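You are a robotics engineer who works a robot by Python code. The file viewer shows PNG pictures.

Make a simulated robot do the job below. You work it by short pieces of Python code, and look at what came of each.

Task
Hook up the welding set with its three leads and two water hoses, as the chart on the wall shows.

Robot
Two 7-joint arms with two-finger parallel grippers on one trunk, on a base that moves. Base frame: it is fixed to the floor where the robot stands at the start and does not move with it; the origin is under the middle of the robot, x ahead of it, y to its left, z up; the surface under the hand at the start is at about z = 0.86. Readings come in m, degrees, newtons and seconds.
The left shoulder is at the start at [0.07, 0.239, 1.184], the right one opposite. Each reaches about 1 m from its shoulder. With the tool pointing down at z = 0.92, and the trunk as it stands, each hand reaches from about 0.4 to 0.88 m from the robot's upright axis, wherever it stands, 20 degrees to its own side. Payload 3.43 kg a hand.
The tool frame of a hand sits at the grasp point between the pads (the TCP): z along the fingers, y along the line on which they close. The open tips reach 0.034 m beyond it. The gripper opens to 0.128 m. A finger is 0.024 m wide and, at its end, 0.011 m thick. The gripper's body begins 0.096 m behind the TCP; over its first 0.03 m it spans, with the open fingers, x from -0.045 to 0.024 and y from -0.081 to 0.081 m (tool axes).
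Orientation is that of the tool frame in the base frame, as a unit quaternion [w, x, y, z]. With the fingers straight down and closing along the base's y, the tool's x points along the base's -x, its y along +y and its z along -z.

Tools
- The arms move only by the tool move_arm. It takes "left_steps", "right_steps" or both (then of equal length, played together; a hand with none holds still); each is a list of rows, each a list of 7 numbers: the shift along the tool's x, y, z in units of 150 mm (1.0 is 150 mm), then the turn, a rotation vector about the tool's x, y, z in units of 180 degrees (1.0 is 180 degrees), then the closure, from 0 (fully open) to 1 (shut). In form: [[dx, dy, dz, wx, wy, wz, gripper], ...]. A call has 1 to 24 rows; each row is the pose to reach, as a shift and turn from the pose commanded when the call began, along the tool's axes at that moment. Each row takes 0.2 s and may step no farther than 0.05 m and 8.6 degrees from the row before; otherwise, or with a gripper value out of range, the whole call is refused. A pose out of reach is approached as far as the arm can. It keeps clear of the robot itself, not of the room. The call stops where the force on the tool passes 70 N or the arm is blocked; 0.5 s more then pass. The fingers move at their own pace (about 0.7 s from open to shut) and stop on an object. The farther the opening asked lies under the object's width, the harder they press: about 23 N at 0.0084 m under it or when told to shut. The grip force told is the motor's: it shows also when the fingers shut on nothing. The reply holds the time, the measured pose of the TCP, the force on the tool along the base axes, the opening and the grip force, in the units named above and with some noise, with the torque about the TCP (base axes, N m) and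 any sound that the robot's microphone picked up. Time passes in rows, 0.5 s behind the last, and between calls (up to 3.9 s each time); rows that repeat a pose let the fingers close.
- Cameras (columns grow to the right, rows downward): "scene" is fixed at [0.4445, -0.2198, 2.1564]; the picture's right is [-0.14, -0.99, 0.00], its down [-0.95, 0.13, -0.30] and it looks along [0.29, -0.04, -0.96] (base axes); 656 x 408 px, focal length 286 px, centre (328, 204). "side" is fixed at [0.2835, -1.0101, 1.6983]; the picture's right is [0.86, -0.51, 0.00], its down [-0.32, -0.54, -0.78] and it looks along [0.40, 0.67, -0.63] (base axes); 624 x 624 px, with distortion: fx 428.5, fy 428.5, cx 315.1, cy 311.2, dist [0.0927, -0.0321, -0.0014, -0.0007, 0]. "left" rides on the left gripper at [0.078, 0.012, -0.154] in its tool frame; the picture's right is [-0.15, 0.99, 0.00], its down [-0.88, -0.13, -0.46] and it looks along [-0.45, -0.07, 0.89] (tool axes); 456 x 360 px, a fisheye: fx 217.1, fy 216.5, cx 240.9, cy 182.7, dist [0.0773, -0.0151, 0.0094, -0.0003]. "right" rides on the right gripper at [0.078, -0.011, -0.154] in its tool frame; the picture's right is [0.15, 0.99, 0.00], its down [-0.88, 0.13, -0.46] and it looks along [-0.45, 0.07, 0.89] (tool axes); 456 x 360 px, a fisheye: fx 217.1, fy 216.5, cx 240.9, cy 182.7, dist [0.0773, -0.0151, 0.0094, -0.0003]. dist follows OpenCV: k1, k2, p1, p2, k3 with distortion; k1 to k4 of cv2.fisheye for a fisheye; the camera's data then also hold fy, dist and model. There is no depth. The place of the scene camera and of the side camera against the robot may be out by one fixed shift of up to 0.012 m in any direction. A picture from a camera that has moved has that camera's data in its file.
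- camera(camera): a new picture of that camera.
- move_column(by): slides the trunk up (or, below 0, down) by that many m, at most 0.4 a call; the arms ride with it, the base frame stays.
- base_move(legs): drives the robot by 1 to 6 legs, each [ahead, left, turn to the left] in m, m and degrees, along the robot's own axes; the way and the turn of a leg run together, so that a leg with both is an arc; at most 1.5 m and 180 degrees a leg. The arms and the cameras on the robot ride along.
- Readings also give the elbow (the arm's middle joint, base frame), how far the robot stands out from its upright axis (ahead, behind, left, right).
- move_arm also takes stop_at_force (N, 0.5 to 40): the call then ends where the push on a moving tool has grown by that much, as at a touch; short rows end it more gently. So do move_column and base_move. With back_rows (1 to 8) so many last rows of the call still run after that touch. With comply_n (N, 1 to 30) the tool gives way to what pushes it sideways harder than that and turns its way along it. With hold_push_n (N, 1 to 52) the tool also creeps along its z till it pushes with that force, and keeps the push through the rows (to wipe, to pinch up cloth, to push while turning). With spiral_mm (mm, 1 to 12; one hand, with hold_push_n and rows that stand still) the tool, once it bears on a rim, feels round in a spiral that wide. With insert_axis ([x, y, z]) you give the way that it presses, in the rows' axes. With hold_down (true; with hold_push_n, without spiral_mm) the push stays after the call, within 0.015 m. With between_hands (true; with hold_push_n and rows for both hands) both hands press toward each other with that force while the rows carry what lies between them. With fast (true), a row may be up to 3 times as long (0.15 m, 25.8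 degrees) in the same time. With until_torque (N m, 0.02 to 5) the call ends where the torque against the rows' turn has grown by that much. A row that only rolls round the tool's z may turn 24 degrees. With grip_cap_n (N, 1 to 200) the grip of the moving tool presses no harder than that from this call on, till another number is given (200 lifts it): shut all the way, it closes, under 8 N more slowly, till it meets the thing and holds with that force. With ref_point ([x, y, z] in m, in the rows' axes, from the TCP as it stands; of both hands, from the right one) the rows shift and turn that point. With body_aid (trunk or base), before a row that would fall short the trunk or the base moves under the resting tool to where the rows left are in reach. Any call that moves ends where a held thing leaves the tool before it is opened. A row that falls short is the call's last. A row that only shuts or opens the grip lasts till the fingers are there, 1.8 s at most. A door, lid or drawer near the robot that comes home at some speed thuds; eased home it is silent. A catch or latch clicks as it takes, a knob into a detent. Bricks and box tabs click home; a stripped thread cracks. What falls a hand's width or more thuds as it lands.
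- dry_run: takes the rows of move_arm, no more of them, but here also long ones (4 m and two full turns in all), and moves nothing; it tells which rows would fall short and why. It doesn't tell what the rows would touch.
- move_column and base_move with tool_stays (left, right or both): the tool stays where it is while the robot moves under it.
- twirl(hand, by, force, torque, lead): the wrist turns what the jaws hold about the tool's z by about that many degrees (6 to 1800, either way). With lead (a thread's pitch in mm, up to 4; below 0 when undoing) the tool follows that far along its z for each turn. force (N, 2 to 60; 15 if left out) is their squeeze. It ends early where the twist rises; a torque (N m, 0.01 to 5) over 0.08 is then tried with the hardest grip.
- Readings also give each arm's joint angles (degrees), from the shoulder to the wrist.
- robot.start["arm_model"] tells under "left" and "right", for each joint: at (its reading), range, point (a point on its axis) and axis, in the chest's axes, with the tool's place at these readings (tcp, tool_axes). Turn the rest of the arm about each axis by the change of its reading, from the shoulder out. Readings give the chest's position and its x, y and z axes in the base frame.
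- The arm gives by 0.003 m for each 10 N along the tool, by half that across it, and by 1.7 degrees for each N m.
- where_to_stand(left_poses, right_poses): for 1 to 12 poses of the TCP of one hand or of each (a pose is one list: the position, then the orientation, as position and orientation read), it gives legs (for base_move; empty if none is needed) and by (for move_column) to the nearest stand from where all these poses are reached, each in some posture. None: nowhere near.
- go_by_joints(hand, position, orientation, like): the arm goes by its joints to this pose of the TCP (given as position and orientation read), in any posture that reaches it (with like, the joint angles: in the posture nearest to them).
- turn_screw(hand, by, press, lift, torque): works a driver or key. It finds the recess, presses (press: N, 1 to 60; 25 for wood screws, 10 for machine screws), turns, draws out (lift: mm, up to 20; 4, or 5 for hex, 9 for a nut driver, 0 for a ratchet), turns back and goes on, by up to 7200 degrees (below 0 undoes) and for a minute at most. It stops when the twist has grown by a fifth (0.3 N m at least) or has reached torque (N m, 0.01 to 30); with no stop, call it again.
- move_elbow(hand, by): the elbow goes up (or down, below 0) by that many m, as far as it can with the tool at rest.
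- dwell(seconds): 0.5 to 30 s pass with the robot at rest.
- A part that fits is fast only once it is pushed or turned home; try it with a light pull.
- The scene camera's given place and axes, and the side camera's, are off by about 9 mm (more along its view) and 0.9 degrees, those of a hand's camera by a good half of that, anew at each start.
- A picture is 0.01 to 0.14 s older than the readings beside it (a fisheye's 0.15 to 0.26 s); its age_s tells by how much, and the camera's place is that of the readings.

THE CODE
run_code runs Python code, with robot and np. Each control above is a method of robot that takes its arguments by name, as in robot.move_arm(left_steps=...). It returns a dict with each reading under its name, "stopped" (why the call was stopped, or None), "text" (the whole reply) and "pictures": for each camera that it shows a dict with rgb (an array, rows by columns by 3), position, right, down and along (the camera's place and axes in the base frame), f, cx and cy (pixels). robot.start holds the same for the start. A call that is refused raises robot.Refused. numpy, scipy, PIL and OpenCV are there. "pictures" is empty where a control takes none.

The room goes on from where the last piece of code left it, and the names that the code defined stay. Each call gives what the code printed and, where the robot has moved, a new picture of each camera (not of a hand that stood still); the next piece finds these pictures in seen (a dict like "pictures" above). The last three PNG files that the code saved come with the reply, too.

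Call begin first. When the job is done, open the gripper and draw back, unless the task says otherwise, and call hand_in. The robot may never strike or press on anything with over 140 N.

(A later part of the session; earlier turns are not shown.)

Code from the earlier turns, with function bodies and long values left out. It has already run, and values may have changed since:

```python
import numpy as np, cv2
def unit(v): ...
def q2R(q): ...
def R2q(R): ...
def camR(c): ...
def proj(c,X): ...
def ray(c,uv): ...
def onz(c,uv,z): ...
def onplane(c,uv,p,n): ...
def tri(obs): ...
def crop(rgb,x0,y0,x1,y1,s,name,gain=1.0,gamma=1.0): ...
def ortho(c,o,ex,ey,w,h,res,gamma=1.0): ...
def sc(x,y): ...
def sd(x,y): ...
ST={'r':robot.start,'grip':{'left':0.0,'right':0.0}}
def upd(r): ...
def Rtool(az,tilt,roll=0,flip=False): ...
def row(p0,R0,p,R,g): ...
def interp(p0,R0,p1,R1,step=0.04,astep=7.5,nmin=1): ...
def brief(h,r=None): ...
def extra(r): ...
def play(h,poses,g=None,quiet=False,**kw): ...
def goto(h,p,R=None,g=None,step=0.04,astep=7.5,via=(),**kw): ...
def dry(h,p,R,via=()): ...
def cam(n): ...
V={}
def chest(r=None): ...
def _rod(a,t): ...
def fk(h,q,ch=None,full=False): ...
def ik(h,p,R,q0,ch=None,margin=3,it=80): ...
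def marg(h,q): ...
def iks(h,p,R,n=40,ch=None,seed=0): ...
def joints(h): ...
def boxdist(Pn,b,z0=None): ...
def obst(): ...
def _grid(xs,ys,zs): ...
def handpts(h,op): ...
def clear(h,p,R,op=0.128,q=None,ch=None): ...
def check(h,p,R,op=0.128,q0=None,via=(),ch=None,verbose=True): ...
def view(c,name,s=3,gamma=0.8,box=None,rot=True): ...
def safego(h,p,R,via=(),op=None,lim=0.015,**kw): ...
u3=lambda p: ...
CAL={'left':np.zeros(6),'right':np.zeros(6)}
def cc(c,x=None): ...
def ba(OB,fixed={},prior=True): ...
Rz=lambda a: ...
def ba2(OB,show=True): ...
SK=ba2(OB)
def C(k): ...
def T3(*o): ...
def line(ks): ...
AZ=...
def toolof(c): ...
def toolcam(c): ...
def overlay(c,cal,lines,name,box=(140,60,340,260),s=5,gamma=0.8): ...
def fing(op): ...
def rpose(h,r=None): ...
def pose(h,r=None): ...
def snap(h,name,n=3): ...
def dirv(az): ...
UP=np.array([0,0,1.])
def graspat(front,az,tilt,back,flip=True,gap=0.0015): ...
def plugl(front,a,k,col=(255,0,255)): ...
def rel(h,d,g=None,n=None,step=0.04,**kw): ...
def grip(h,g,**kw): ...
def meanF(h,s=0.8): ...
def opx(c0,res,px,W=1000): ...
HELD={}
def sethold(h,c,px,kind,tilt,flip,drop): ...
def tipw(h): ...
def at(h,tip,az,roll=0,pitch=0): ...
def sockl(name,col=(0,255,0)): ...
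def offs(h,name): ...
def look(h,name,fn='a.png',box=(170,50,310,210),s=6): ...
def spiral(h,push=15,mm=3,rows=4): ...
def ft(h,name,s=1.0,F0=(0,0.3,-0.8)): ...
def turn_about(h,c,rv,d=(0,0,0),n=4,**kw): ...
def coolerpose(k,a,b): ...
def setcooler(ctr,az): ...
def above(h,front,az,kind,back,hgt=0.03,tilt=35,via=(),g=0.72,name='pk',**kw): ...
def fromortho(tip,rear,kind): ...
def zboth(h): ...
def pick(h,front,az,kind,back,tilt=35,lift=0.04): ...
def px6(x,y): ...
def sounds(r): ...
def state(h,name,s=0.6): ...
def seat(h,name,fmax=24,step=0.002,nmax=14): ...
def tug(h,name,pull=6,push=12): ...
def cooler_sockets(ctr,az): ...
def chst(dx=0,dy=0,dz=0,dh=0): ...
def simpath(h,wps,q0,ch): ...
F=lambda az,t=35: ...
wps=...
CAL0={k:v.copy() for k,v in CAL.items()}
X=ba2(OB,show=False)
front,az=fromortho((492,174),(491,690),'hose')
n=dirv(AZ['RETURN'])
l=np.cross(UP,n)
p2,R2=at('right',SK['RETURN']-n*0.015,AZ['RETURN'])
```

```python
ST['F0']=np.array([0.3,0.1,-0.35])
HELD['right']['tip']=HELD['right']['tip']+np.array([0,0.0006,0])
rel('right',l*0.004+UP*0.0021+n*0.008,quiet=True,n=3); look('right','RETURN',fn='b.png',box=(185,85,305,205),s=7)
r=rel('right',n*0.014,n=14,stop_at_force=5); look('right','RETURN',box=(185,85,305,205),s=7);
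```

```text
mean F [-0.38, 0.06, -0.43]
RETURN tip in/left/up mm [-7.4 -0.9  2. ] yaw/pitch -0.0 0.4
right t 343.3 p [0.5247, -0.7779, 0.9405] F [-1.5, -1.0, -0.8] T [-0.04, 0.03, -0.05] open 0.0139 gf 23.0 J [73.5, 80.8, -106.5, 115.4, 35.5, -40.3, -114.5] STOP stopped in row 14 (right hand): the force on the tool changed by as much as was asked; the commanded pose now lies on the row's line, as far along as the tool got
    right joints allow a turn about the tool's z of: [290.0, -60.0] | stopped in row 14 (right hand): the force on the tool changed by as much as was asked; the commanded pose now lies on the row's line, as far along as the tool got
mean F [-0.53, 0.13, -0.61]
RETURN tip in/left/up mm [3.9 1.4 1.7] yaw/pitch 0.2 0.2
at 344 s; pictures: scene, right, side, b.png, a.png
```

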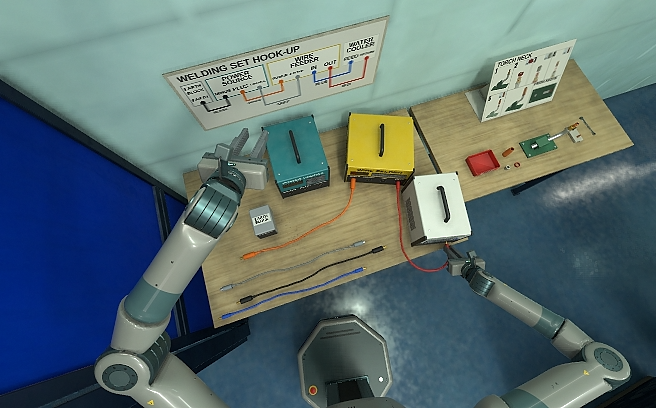

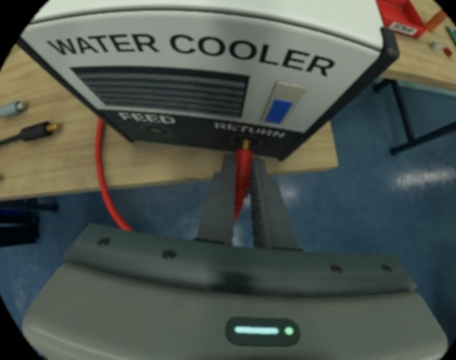

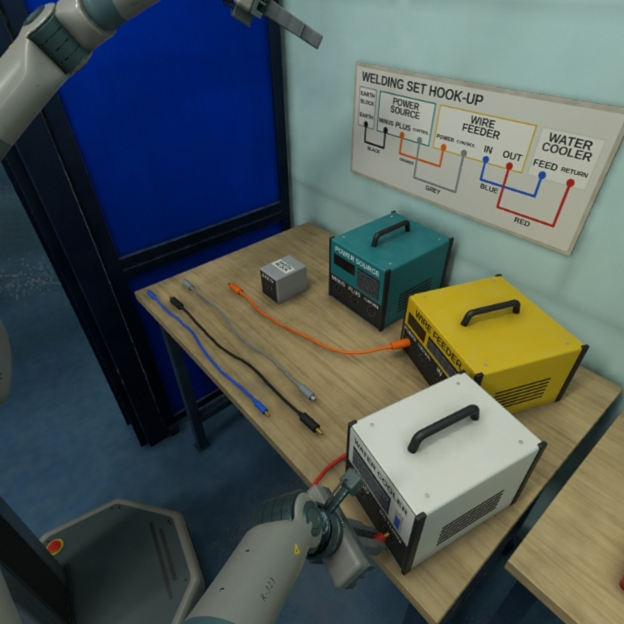

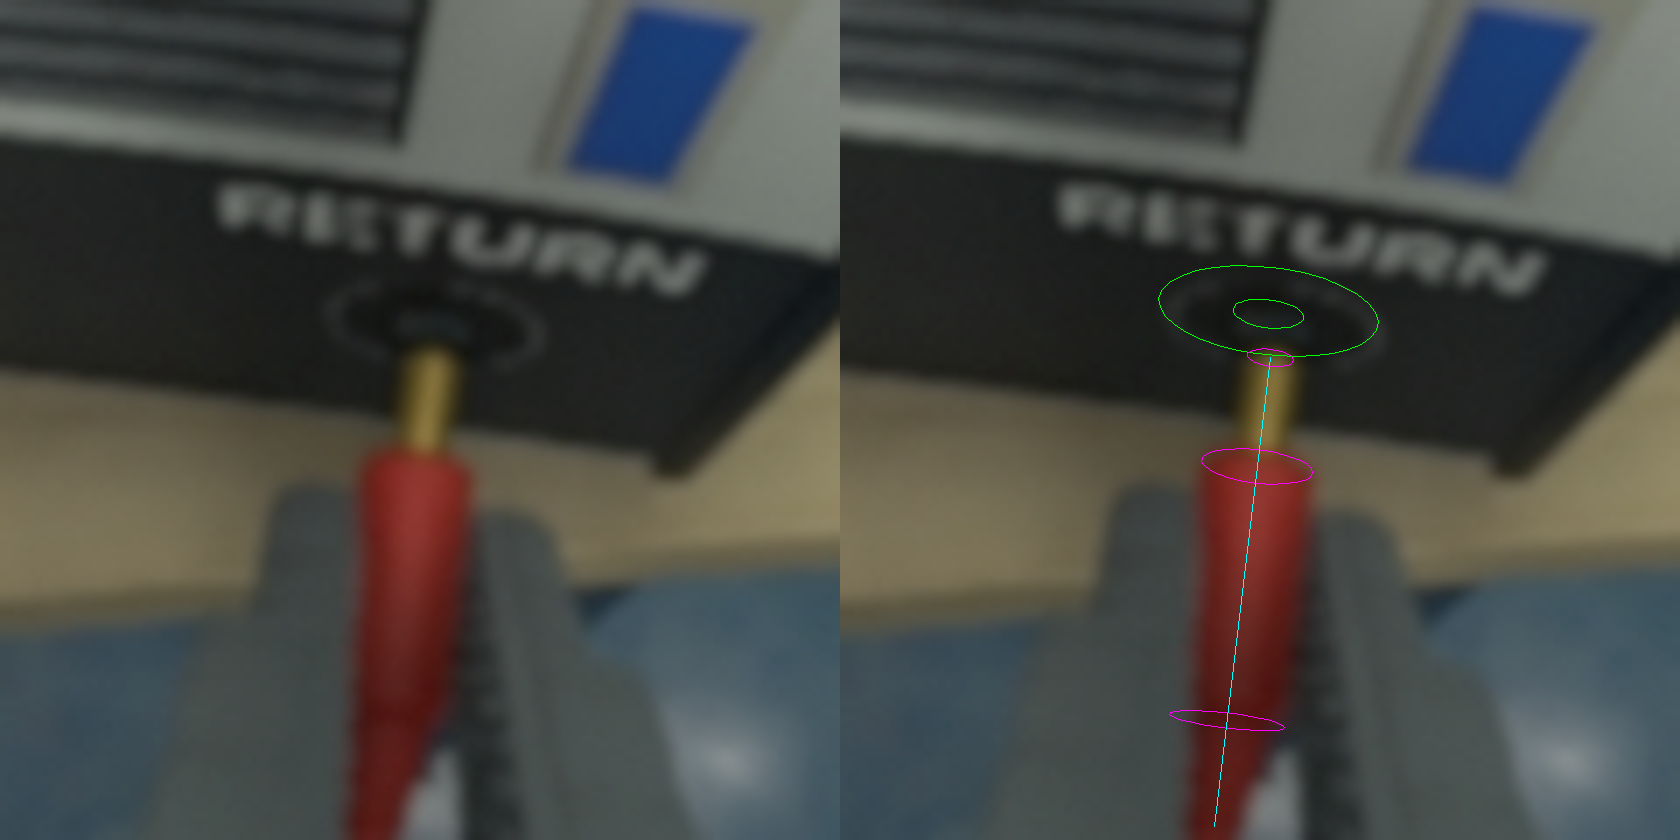

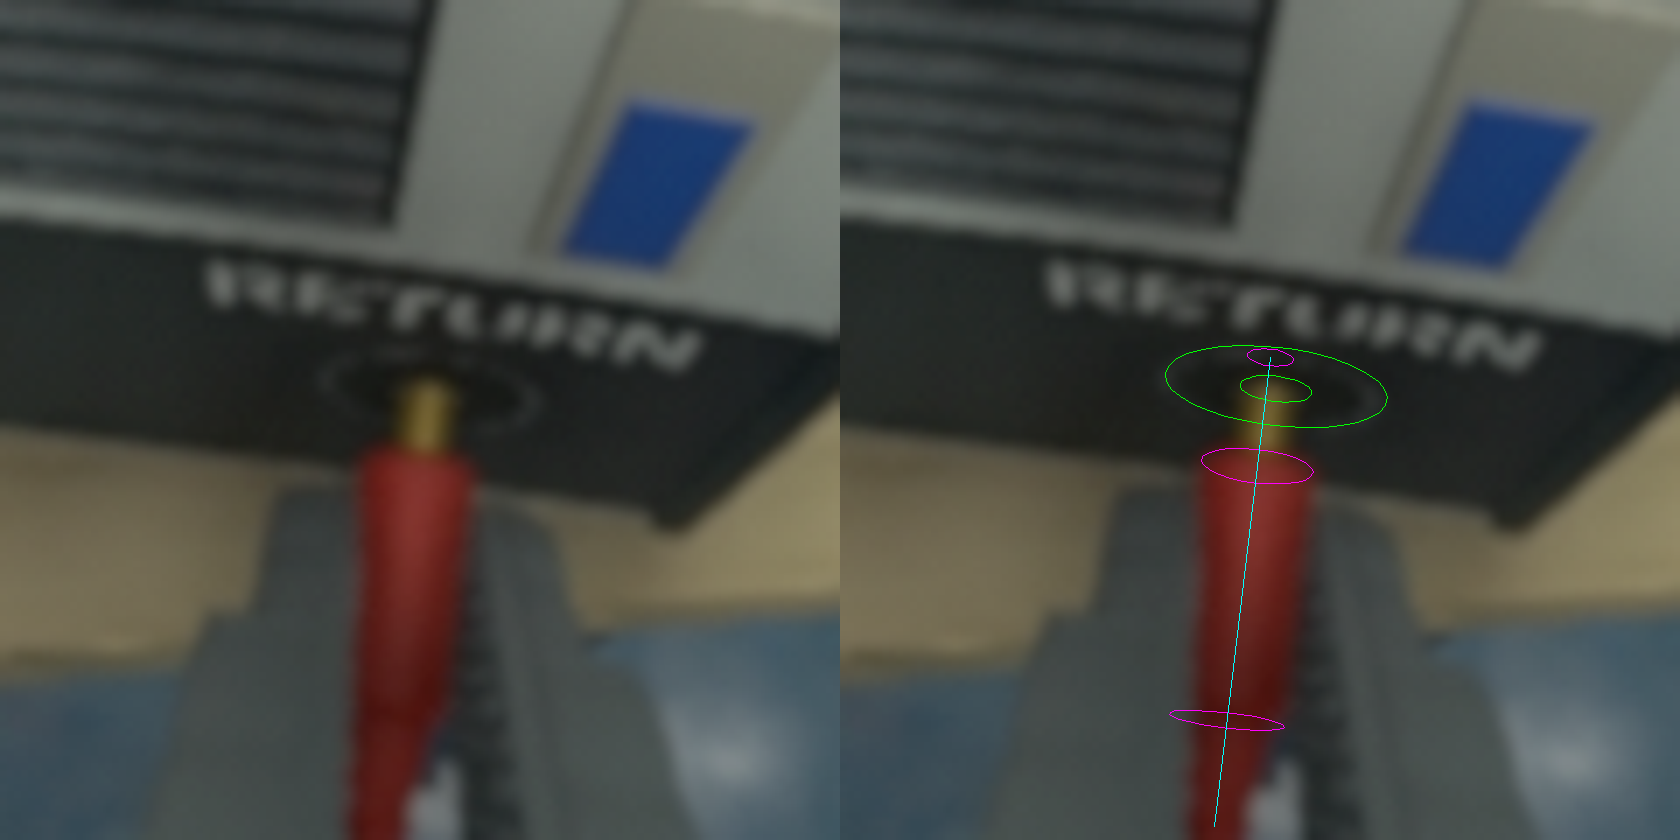

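```python
seat('right','RETURN',fmax=19.5); look('right','RETURN',box=(185,85,305,205),s=7);
```

```text
F [-0.8  0.4 -1.2] M [-0.01 -0.02 -0.04] tip [4.7 2.8 2.3] yaw/pitch [0.2 0. ] op 0.0139
F [-5.5  0.5  0.7] M [-0.06 -0.01 -0.06] tip [4.8 2.7 2.3] yaw/pitch [ 0.2 -0. ] op 0.0139
F [-3.7  0.1  0.8] M [ 0.   -0.03 -0.06] tip [7.1 1.3 2.5] yaw/pitch [0.1 0.1] op 0.0139
F [-6.3  0.8  1.4] M [ 0.02 -0.02  0.01] tip [9.3 1.9 2.2] yaw/pitch [ 0.3 -0.1] op 0.0139
F [-7.7  0.2  1.6] M [ 0.   -0.06 -0.09] tip [8.7 1.9 2.6] yaw/pitch [ 0.2 -0.1] op 0.0139
F [-10.    0.4   0.5] M [-0.02  0.04 -0.05] tip [9.1 1.5 2. ] yaw/pitch [ 0.2 -0.5] op 0.0139
F [-13.4   0.5   1. ] M [ 0.01 -0.04 -0.01] tip [9.4 1.7 2.7] yaw/pitch [ 0.1 -0.6] op 0.0139
F [-16.4   0.3   3.3] M [-0.06 -0.04 -0.12] tip [11.8  2.   1.5] yaw/pitch [ 0.  -0.6] op 0.0139
  >> ['heard: snap']
F [-13.   -0.6   2.7] M [ 0.01 -0.03 -0.04] tip [14.6  2.4  2. ] yaw/pitch [ 0.1 -0.4] op 0.0139
F [-15.5   0.8   1.5] M [-0.02 -0.04 -0.05] tip [15.1  2.   2.4] yaw/pitch [ 0.2 -0.7] op 0.0139
F [-18.   -1.4   2.3] M [ 0.   -0.04  0.03] tip [14.7  2.   1.9] yaw/pitch [ 0.1 -0.9] op 0.0139
F [-20.3  -0.5   2.8] M [-0.03 -0.07 -0.01] tip [14.6  1.4  2. ] yaw/pitch [ 0.1 -1. ] op 0.0139
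mean F [-20.02, 0.36, 1.85]
RETURN tip in/left/up mm [13.8 -0.5  1.8] yaw/pitch 0.1 -1.0
at 359 s; pictures: scene, right, side, a.png
```

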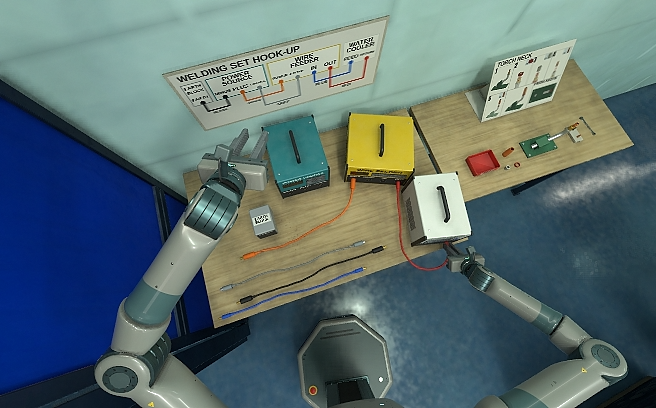

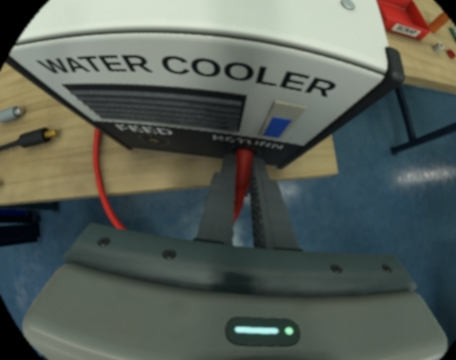

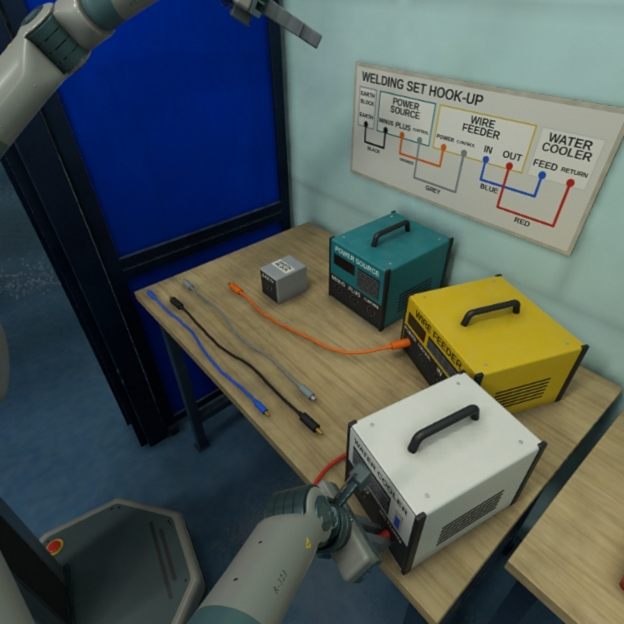

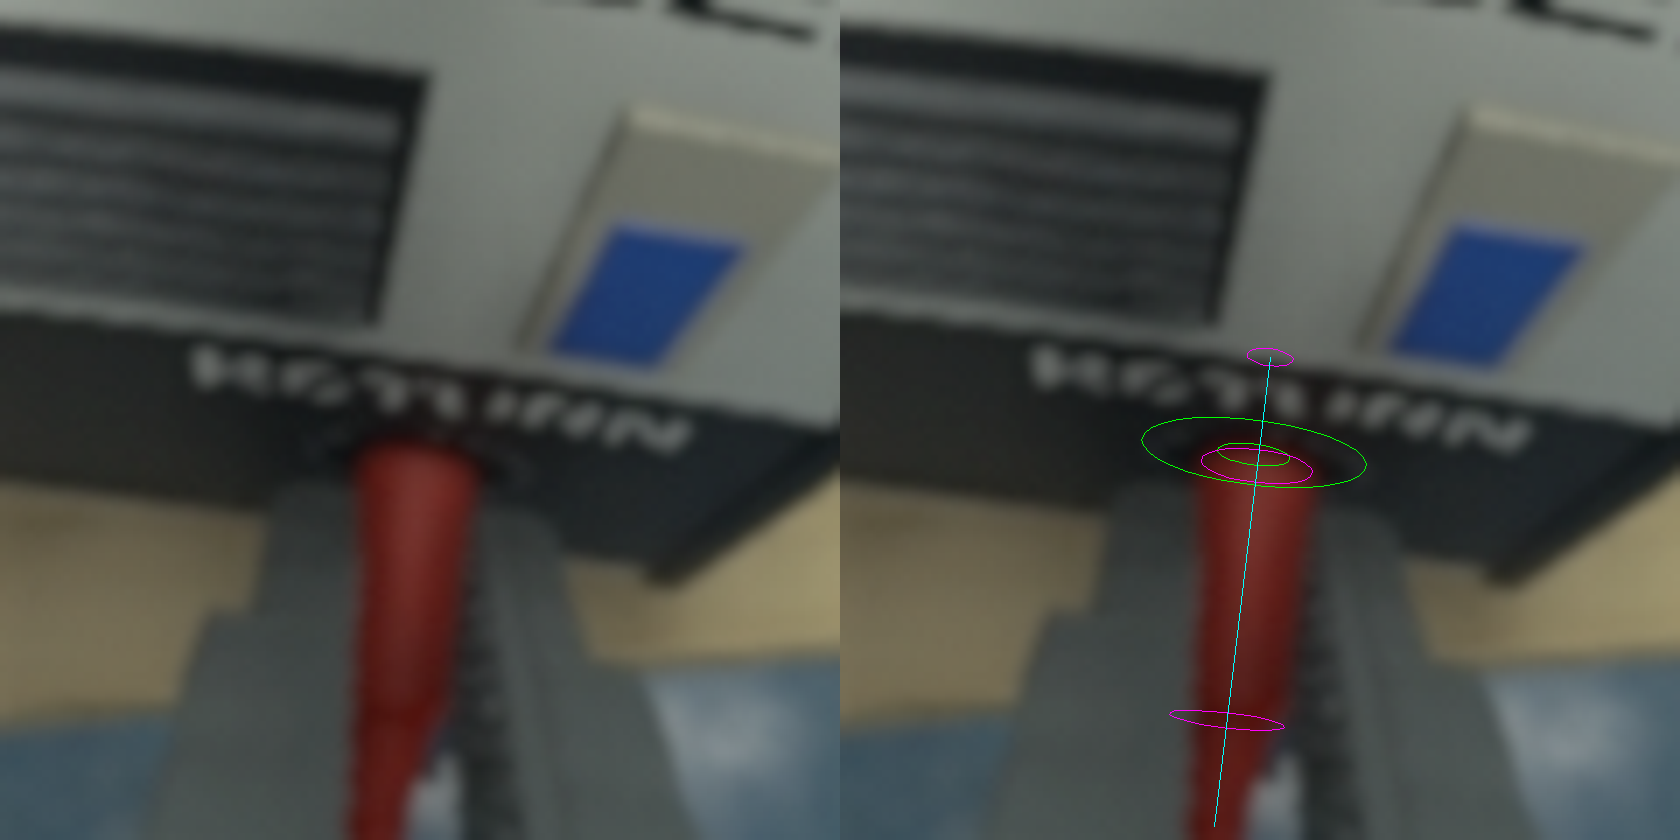

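```python
def tug(h,name,pull=6):
    n=dirv(AZ[name]); l=np.cross(UP,n)
    F,o,a=state(h,name)
    for tgt in(0,pull,pull,-10,-1):
        d=(F[0]-tgt)*0.00046; lat=np.clip(F[1:]*0.0001,-0.0005,0.0005)*(abs(d)<0.004)
        r=rel(h,n*d+l*lat[0]+UP*lat[1],n=int(abs(d)/0.002)+1,quiet=True); sounds(r); F,o,a=state(h,name)
def release(h,name,op=0.03,fn='a.png'):
    grip(h,1-op/0.128,quiet=True); p,R=pose(h)
    r=rel(h,-R[:,2]*0.06,step=0.01); c=snap(h,name+'done'); view(c,fn,s=6,box=(170,50,310,210))
tug('right','RETURN'); release('right','RETURN')
```

```text
F [-20.4  -0.3   2.5] M [-0.02 -0.06  0.01] tip [14.5  1.4  2.1] yaw/pitch [ 0.1 -1. ] op 0.0139
F [-3.6 -0.4 -0.3] M [ 0.01  0.11 -0.02] tip [14.8  1.6  1.7] yaw/pitch [ 0.2 -0.3] op 0.0139
F [ 5.6 -1.3 -2.6] M [ 0.03  0.04 -0.05] tip [15.2  2.2  2.2] yaw/pitch [0.1 0.2] op 0.0139
F [ 5.8 -0.1 -2.2] M [-0.01  0.03 -0.07] tip [15.2  2.2  2.2] yaw/pitch [0.2 0.3] op 0.0139
F [-6.8 -0.4  0.4] M [ 0.   -0.   -0.05] tip [15.   1.3  1.5] yaw/pitch [-0.  -0.3] op 0.0139
F [-3.6 -0.6 -0.3] M [ 0.    0.02 -0.08] tip [14.   1.2  2.3] yaw/pitch [ 0.  -0.2] op 0.0139
right t 368.9 p [0.5022, -0.7772, 0.9905] F [-0.6, -0.6, -0.1] T [-0.01, -0.02, -0.02] open 0.0298 gf 0.0 J [76.2, 86.7, -103.1, 122.6, 41.3, -44.8, -120.0]  
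    right joints allow a turn about the tool's z of: [290.0, -50.0]
at 370 s; pictures: scene, right, side, a.png
```

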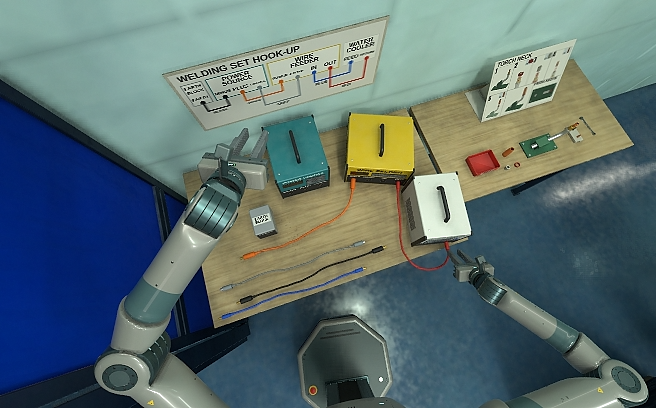

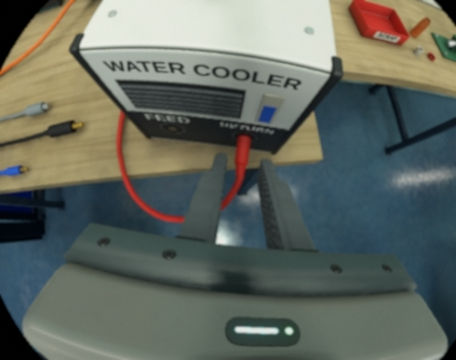

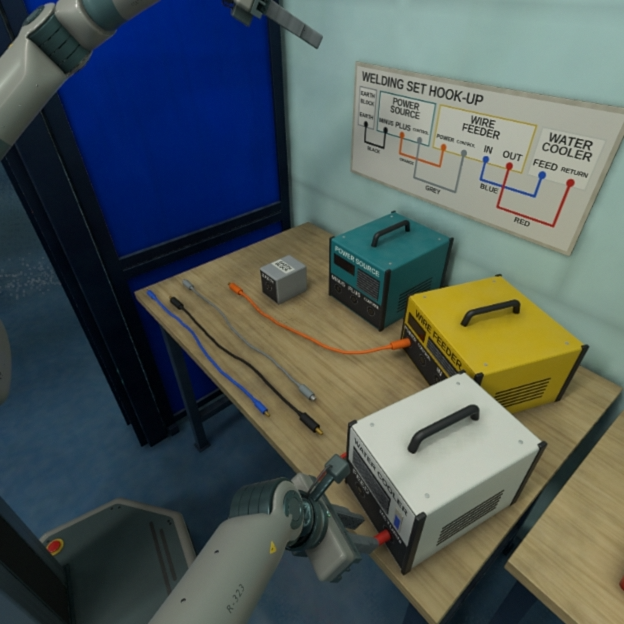

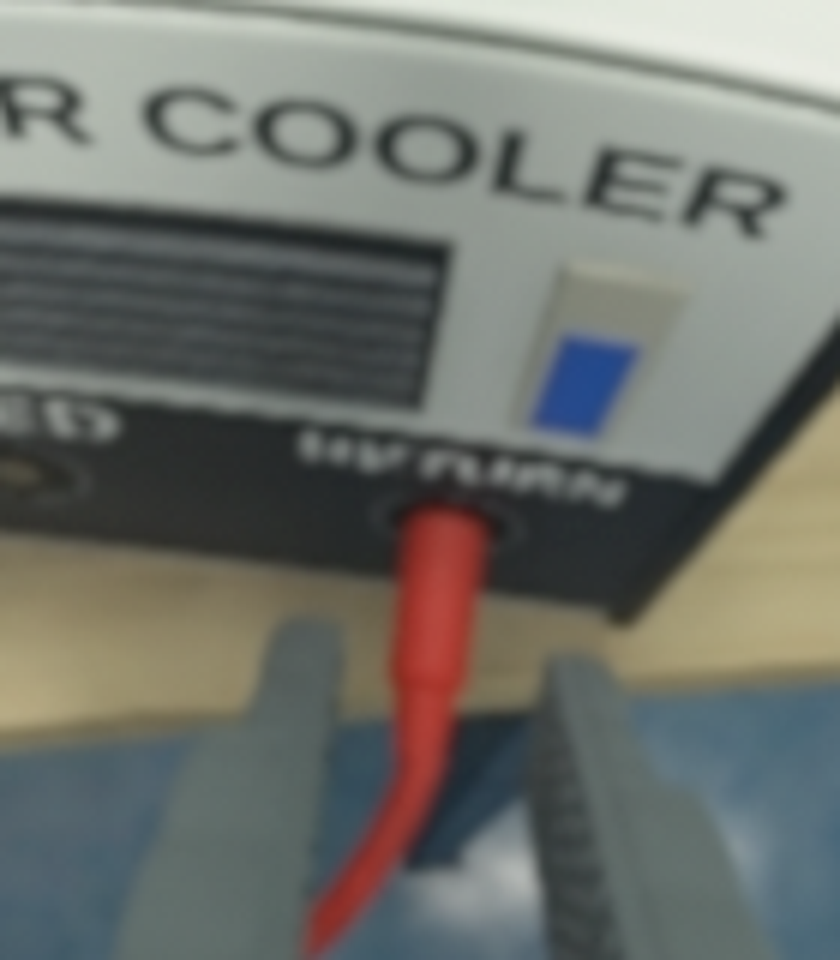

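```python
def chat(x,y,hd,z): return np.array([x,y,z]),Rz(hd)
def insp(name): return SK[name]-dirv(AZ[name])*0.045+UP*0.025,F(AZ[name])
tasksR=[(np.array([0.635,0.10,0.897]),F(105)),(np.array([0.51,0.18,0.897]),F(100)),(np.array([0.45,0.11,0.897]),F(100)),(np.array([0.40,0.19,0.897]),F(100)),insp('PLUS'),insp('pC'),insp('EARTH'),insp('IN')]
tasksL=[(np.array([0.62,-0.39,0.897]),F(-80)),(np.array([0.585,-0.47,0.897]),F(-80)),insp('wC'),insp('MINUS')]
def bestm(h,p,R,ch):
    best=(-1,None)
    for j3 in(-70,-85,-100,-115):
        q,ok=ik(h,p,R,[80,10,j3,85,-100,55,30],ch,margin=1)
        if ok and q[5]>0 and marg(h,q)>best[0]: best=(marg(h,q),q)
    return best
for b in((0.05,-0.12,10,1.28),(0.05,-0.18,15,1.28),(0.1,-0.2,20,1.28),(0.0,-0.1,0,1.28),(0.08,-0.15,10,1.33),(0.08,-0.25,25,1.28)):
    ch=chat(*b); print(b,[round(bestm('right',p,R,ch)[0]) for p,R in tasksR],[round(bestm('left',p,R,ch)[0]) for p,R in tasksL])
```

```text
(0.05, -0.12, 10, 1.28) [37, 30, 32, 25, 35, 37, 28, 39] [8, -1, -1, 13]
(0.05, -0.18, 15, 1.28) [36, 27, 35, 23, 35, 34, 30, 34] [10, 1, -1, 14]
(0.1, -0.2, 20, 1.28) [41, 29, 31, 22, 30, 29, 29, 28] [10, 1, -1, 15]
(0.0, -0.1, 0, 1.28) [22, 20, 30, 20, 41, 46, 29, 46] [15, 4, -1, 20]
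(0.08, -0.15, 10, 1.33) [33, 25, 33, 20, 29, 30, 24, 30] [13, 3, -1, 20]
(0.08, -0.25, 25, 1.28) [41, 29, 35, 23, 31, 30, 31, 27] [10, 2, -1, 11]
at 370 s; pictures: none, as the robot has not moved
```

```python
safego('left',[0.85,-0.30,1.62],Rtool(-25,65,flip=True),lim=0.04); print(ST['r']['left_elbow'])
safego('right',[0.45,-0.60,1.12],F(10,35),via=[([0.45,-0.76,1.08],F(0,35))])
pq=np.array([0.55,-0.42,1.12]); Rq=F(50,35)
m,q=bestm('right',pq,Rq,None); print(m,q)
r=upd(robot.go_by_joints(hand='right',position=pq.tolist(),orientation=R2q(Rq),like=q.tolist())); brief('right')
```

```text
ok [121.   5. -86.  43. -93.  54.  20.] {'fing': ('ps_h', 0.441), 'body': ('screen', 0.431), 'cam': ('screen', 0.503), 'wrist': ('screen', 0.422), 'fore': ('screen', 0.179), 'upper': ('screen', 0.167)}
left t 371.4 p [0.8517, -0.297, 1.6206] F [0.0, 0.3, 0.1] T [0.01, 0.02, -0.01] open 0.0358 gf 0.0 J [120.8, 6.4, -84.8, 44.7, -94.2, 55.3, 20.8]  
    left joints allow a turn about the tool's z of: [190.0, -150.0]
[0.4144, -0.0242, 1.5613]
IKFAIL [ 108.   77. -116.  144.   56.  -64. -115.] {'fing': ('wc', 0.05), 'body': ('wc', 0.124), 'cam': ('wc', 0.152), 'wrist': ('wc', 0.16), 'fore': ('wc', 0.202), 'upper': ('wc', 0.443)}
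right t 373.4 p [0.4511, -0.6526, 1.1047] F [-0.2, 0.4, 0.7] T [-0.02, 0.01, 0.03] open 0.0298 gf 0.0 J [81.2, 85.2, -89.9, 144.6, 52.3, -65.8, -119.5]  
    right hand out of reach, approached as far as the arm can: row 7 (row 7: joint 4 at its end (1 is at the shoulder); short by 0.022 m and 1.0 degrees) | right joints allow a turn about the tool's z of: [290.0, -50.0]
18.084192804656865 [ 103.1525   50.551  -111.7722  125.9158 -109.0219   44.7602   33.5469]
right t 378.7 p [0.5491, -0.4194, 1.1191] F [1.1, -0.2, 0.6] T [-0.01, 0.01, 0.01] open 0.0298 gf 0.1 J [98.7, 51.6, -105.8, 126.7, -109.7, 48.6, 32.9]
at 379 s; pictures: scene, right, left, side
```

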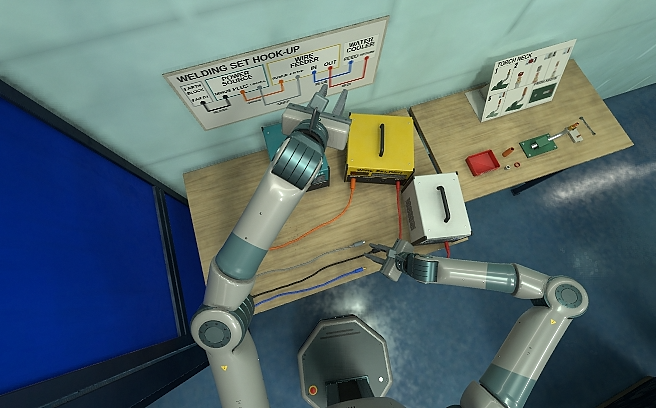

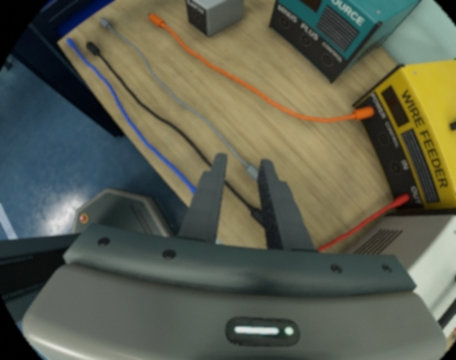

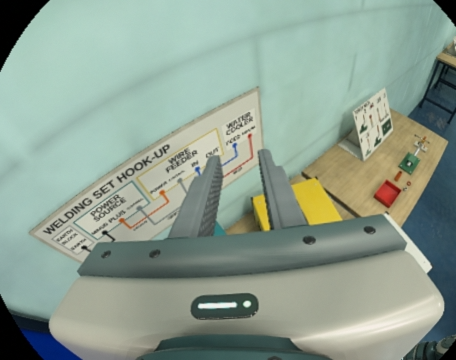

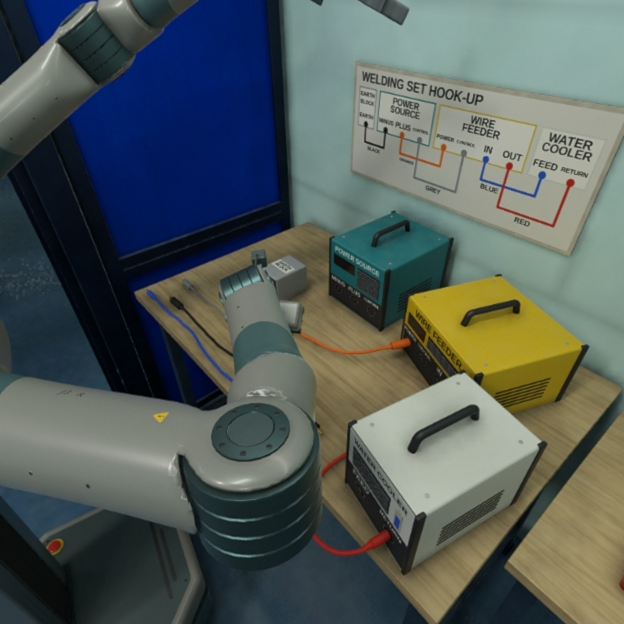

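```python
def check(h,p,R,op=0.128,q0=None,via=(),ch=None,verbose=True):
    p0,R0=pose(h); q=joints(h); worst={}; allok=True
    for pv,Rv in list(via)+[(p,R)]:
        for a,b in interp(p0,R0,np.array(pv,float),Rv,0.02,5):
            q,ok=ik(h,a,b,q,ch,margin=0.5); allok&=ok
            for k,v in clear(h,a,b,op,q,ch).items():
                if k not in worst or v[1]<worst[k][1]: worst[k]=v
        p0,R0=np.array(pv,float),Rv
    if verbose: print('ok' if allok else 'IKFAIL',q.round(0),worst)
    return min(v[1] for v in worst.values()) if allok else -1
r=upd(robot.base_move(legs=[[0.05,0.10,8]])); print(r['robot x, y, heading'],r['chest position'],r['stopped'],r['left_elbow'])
c=C('rp'); t=onz(c,u3((871,50)),0.8725); rr=onz(c,u3((886,147)),0.8725); print(t,rr)
az=np.degrees(np.arctan2(*(t-rr)[[1,0]])); front=rr+dirv(az)*0.05; print(az,front)
for tl in(35,27,22,18):
    pg,Rg=graspat(front,az,tl,0.024,gap=0.0003); print(tl,clear('right',pg,Rg,0.035))
    R=F(8,tl); print('   ins',clear('right',SK['PLUS']-dirv(8)*0.024-R[:,2]*0.034,R,0.02))
```

```text
[0.023, -0.1689, 8.2] [0.0293, -0.1697, 1.3428] None [0.4212, 0.1465, 1.5636]
[0.6288 0.1317 0.8725] [0.6428 0.0621 0.8725]
101.3422264668984 [0.633  0.1111 0.8725]
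35 {'fing': ('table', -0.001), 'body': ('eb', -0.011), 'cam': ('eb', 0.099), 'wrist': ('eb', 0.049)}
   ins {'fing': ('ps', 0.011), 'body': ('ps', 0.077), 'cam': ('ps', 0.054), 'wrist': ('ps', 0.093)}
27 {'fing': ('table', -0.001), 'body': ('eb', 0.003), 'cam': ('eb', 0.107), 'wrist': ('eb', 0.062)}
   ins {'fing': ('ps', 0.01), 'body': ('ps', 0.059), 'cam': ('ps', 0.037), 'wrist': ('ps', 0.069)}
22 {'fing': ('table', -0.002), 'body': ('eb', 0.01), 'cam': ('eb', 0.114), 'wrist': ('eb', 0.069)}
   ins {'fing': ('ps', 0.01), 'body': ('ps', 0.048), 'cam': ('ps', 0.032), 'wrist': ('ps', 0.054)}
18 {'fing': ('table', -0.002), 'body': ('eb', 0.015), 'cam': ('eb', 0.119), 'wrist': ('eb', 0.073)}
   ins {'fing': ('ps', 0.01), 'body': ('ps', 0.039), 'cam': ('ps', 0.028), 'wrist': ('ps', 0.042)}
at 381 s; pictures: scene, right, left, side
```

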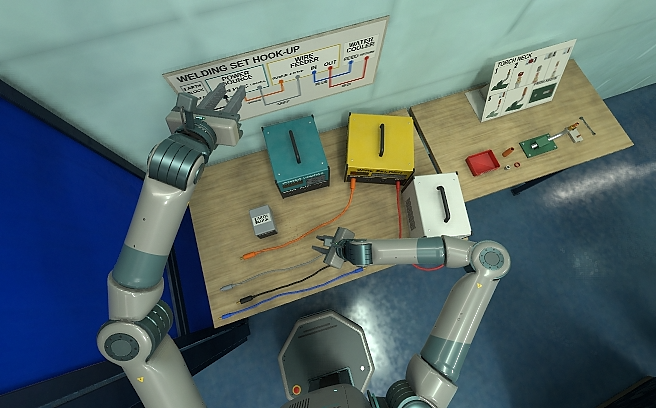

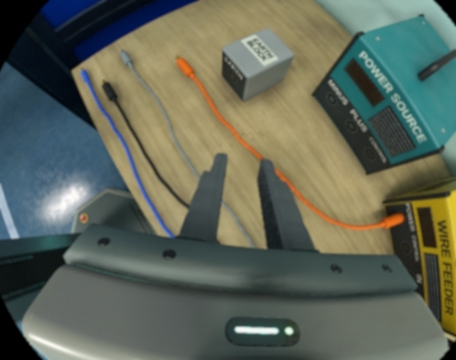

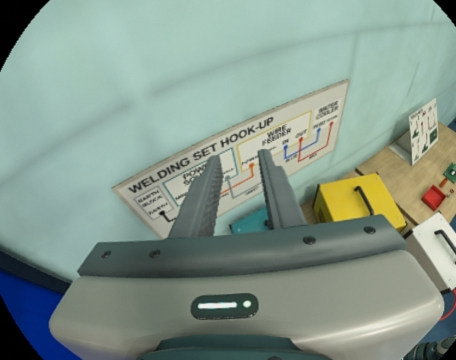

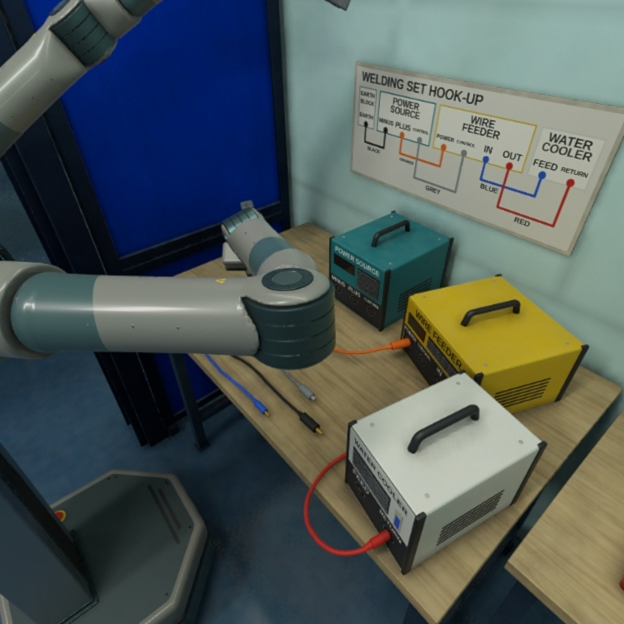

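```python
above('right',front,az,'power',0.027,tilt=22,via=[([0.62,0.03,1.02],F(95,25))],g=0.70);
```

```text
ok [  79.    1. -106.   65.  -81.   52.  -33.] {'fing': ('eb', 0.026), 'body': ('eb', 0.04), 'cam': ('eb', 0.138), 'wrist': ('eb', 0.097), 'fore': ('eb', 0.137), 'upper': ('wc_h', 0.256)}
right t 384.5 p [0.6417, 0.0765, 0.9274] F [-0.5, -1.6, 0.1] T [-0.01, 0.01, 0.04] open 0.0387 gf 0.1 J [79.0, 0.6, -104.6, 65.0, -82.2, 53.0, -32.7]  
    right joints allow a turn about the tool's z of: [230.0, -130.0]
at 385 s; pictures: scene, right, left, side, a.png
```

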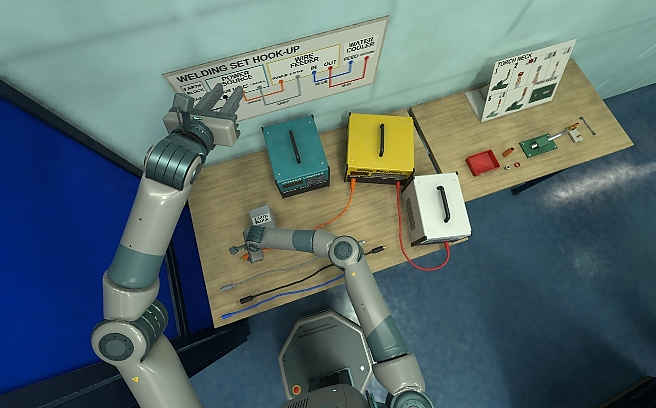

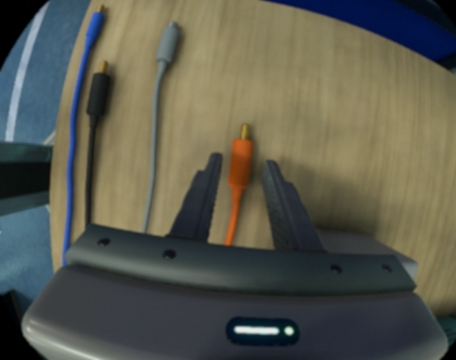

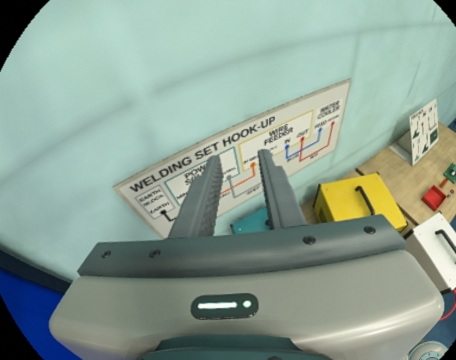

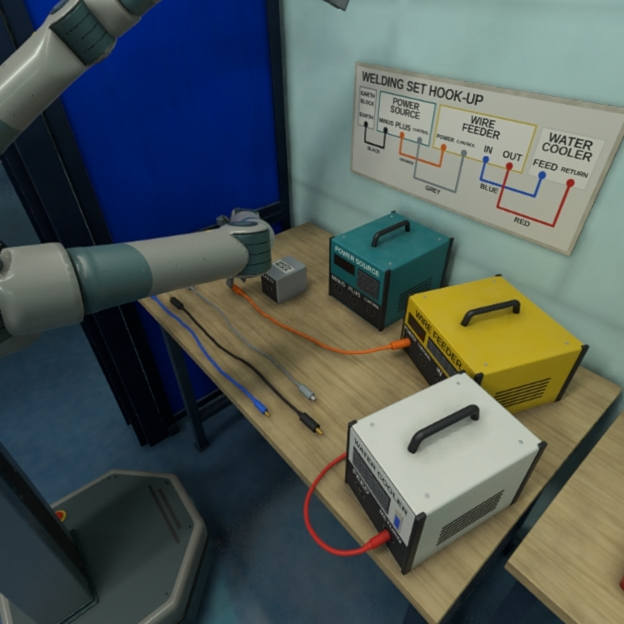

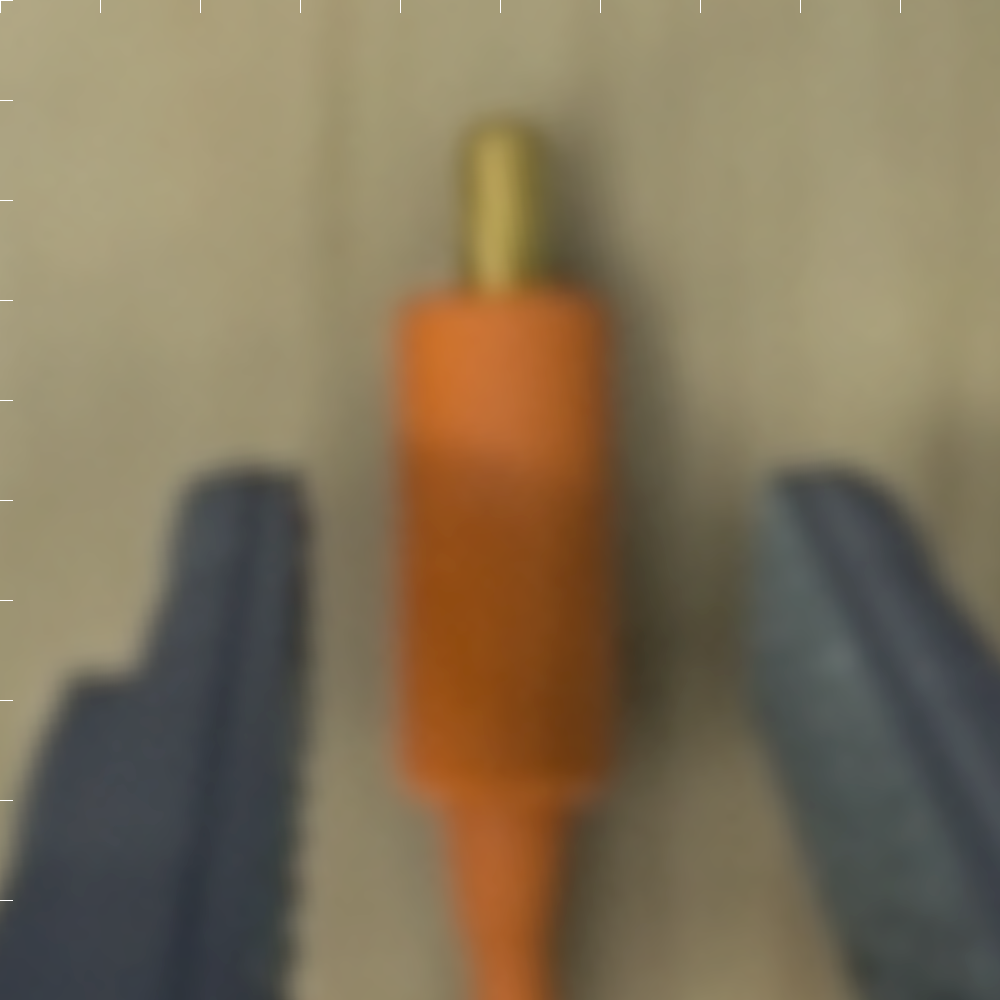

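```python
front,az=fromortho((502,121),(504,790),'power')
pick('right',front,az,'power',0.026,tilt=22)
```

```text
len 0.0669 az 101.5 front [0.632  0.1175 0.8725]
right t 389.4 p [0.6392, 0.0801, 0.8956] F [-0.8, -0.4, 1.2] T [0.01, -0.01, 0.02] open 0.0386 gf 0.1 J [76.0, -0.6, -105.2, 61.9, -83.1, 51.5, -34.3] STOP stopped in row 11 (right hand): the force on the tool changed by as much as was asked; the commanded pose now lies on the row's line, as far along as the tool got
    right joints allow a turn about the tool's z of: [210.0, -130.0] | stopped in row 11 (right hand): the force on the tool changed by as much as was asked; the commanded pose now lies on the row's line, as far along as the tool got
touch z-pg -0.0027 [-0.41  0.38  0.74]
opening 0.0196 F [0.2, -0.12, 0.9] z 0.8964 0.8965 planned 0.8978
F [-0.06 -0.33 -1.08]
drop 0.023999591612684897
at 394 s; pictures: scene, right, side, a.png
```

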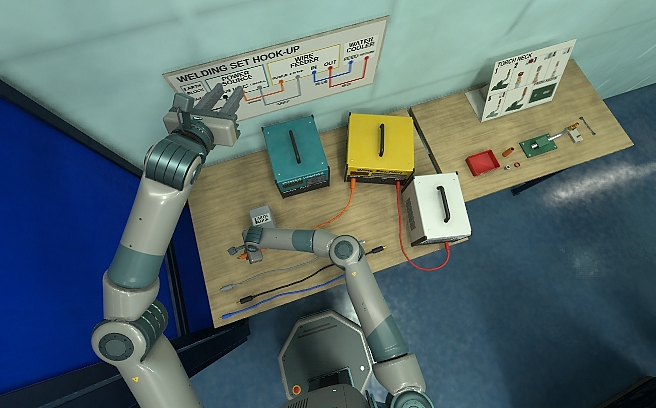

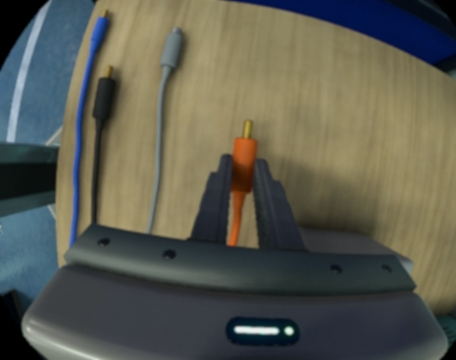

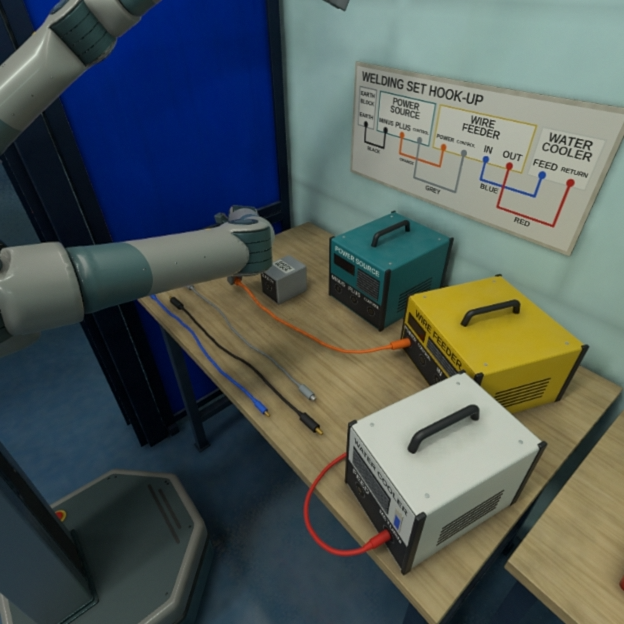

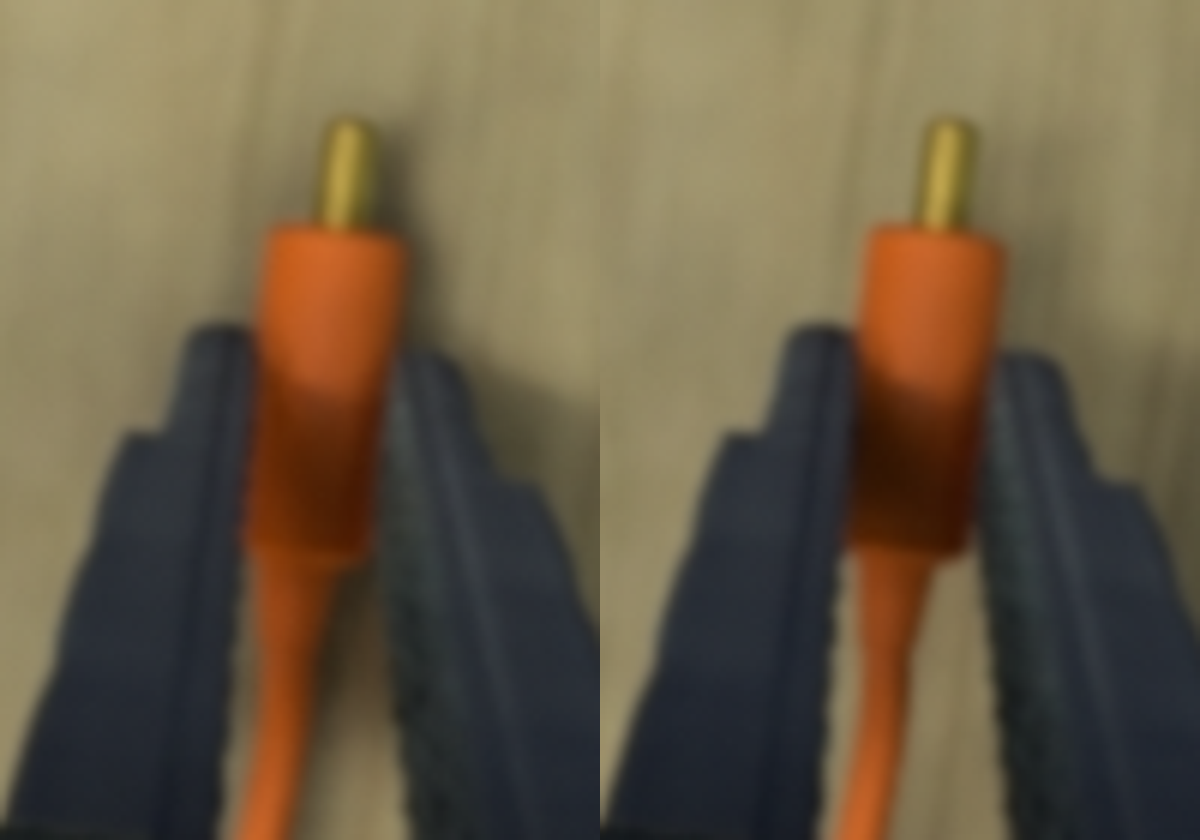

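```python
for k in SK: SK[k][2]=0.913
sethold('right',V['g2'],px6(950,123),'power',22,True,0.0245)
def pre(h,name,via,d=0.014,roll=0,**kw):
    n=dirv(AZ[name]); p2,R2=at(h,SK[name]-n*d,AZ[name],roll); p1,R1=at(h,SK[name]-n*(d+0.025)+UP*0.01,AZ[name],roll)
    safego(h,p2,R2,via=list(via)+[(p1,R1)],step=0.02,astep=6,stop_at_force=6,lim=0.008,**kw)
    look(h,name,box=(183,75,303,195),s=7); ST['F0']=np.array(ST['r'][h+'_mean force']); return n,np.cross(UP,n)
n,l=pre('right','PLUS',[([0.64,0.04,1.02],F(95,22)),([0.72,-0.12,1.03],F(55,22))])
```

```text
tip in tool [ 0.0431 -0.0021  0.0439] ahead of TCP 0.056435409475134216
ok [  85.   21. -112.   69. -107.   52.   59.] {'fing': ('eb', 0.033), 'body': ('eb', 0.064), 'cam': ('ps', 0.041), 'wrist': ('ps', 0.085), 'fore': ('ps', 0.115), 'upper': ('wc', 0.232)}
right t 412.9 p [0.8303, -0.2052, 0.9401] F [-0.2, 0.0, 0.1] T [0.01, -0.02, -0.04] open 0.0196 gf 22.9 J [85.3, 21.0, -112.6, 70.9, -107.5, 52.9, 60.8]  
    right joints allow a turn about the tool's z of: [120.0, -230.0]
mean F [-0.15, 0.22, -1.04]
PLUS tip in/left/up mm [-18.3   1.3   0.8] yaw/pitch 0.2 -0.1
at 414 s; pictures: scene, right, side, a.png
```

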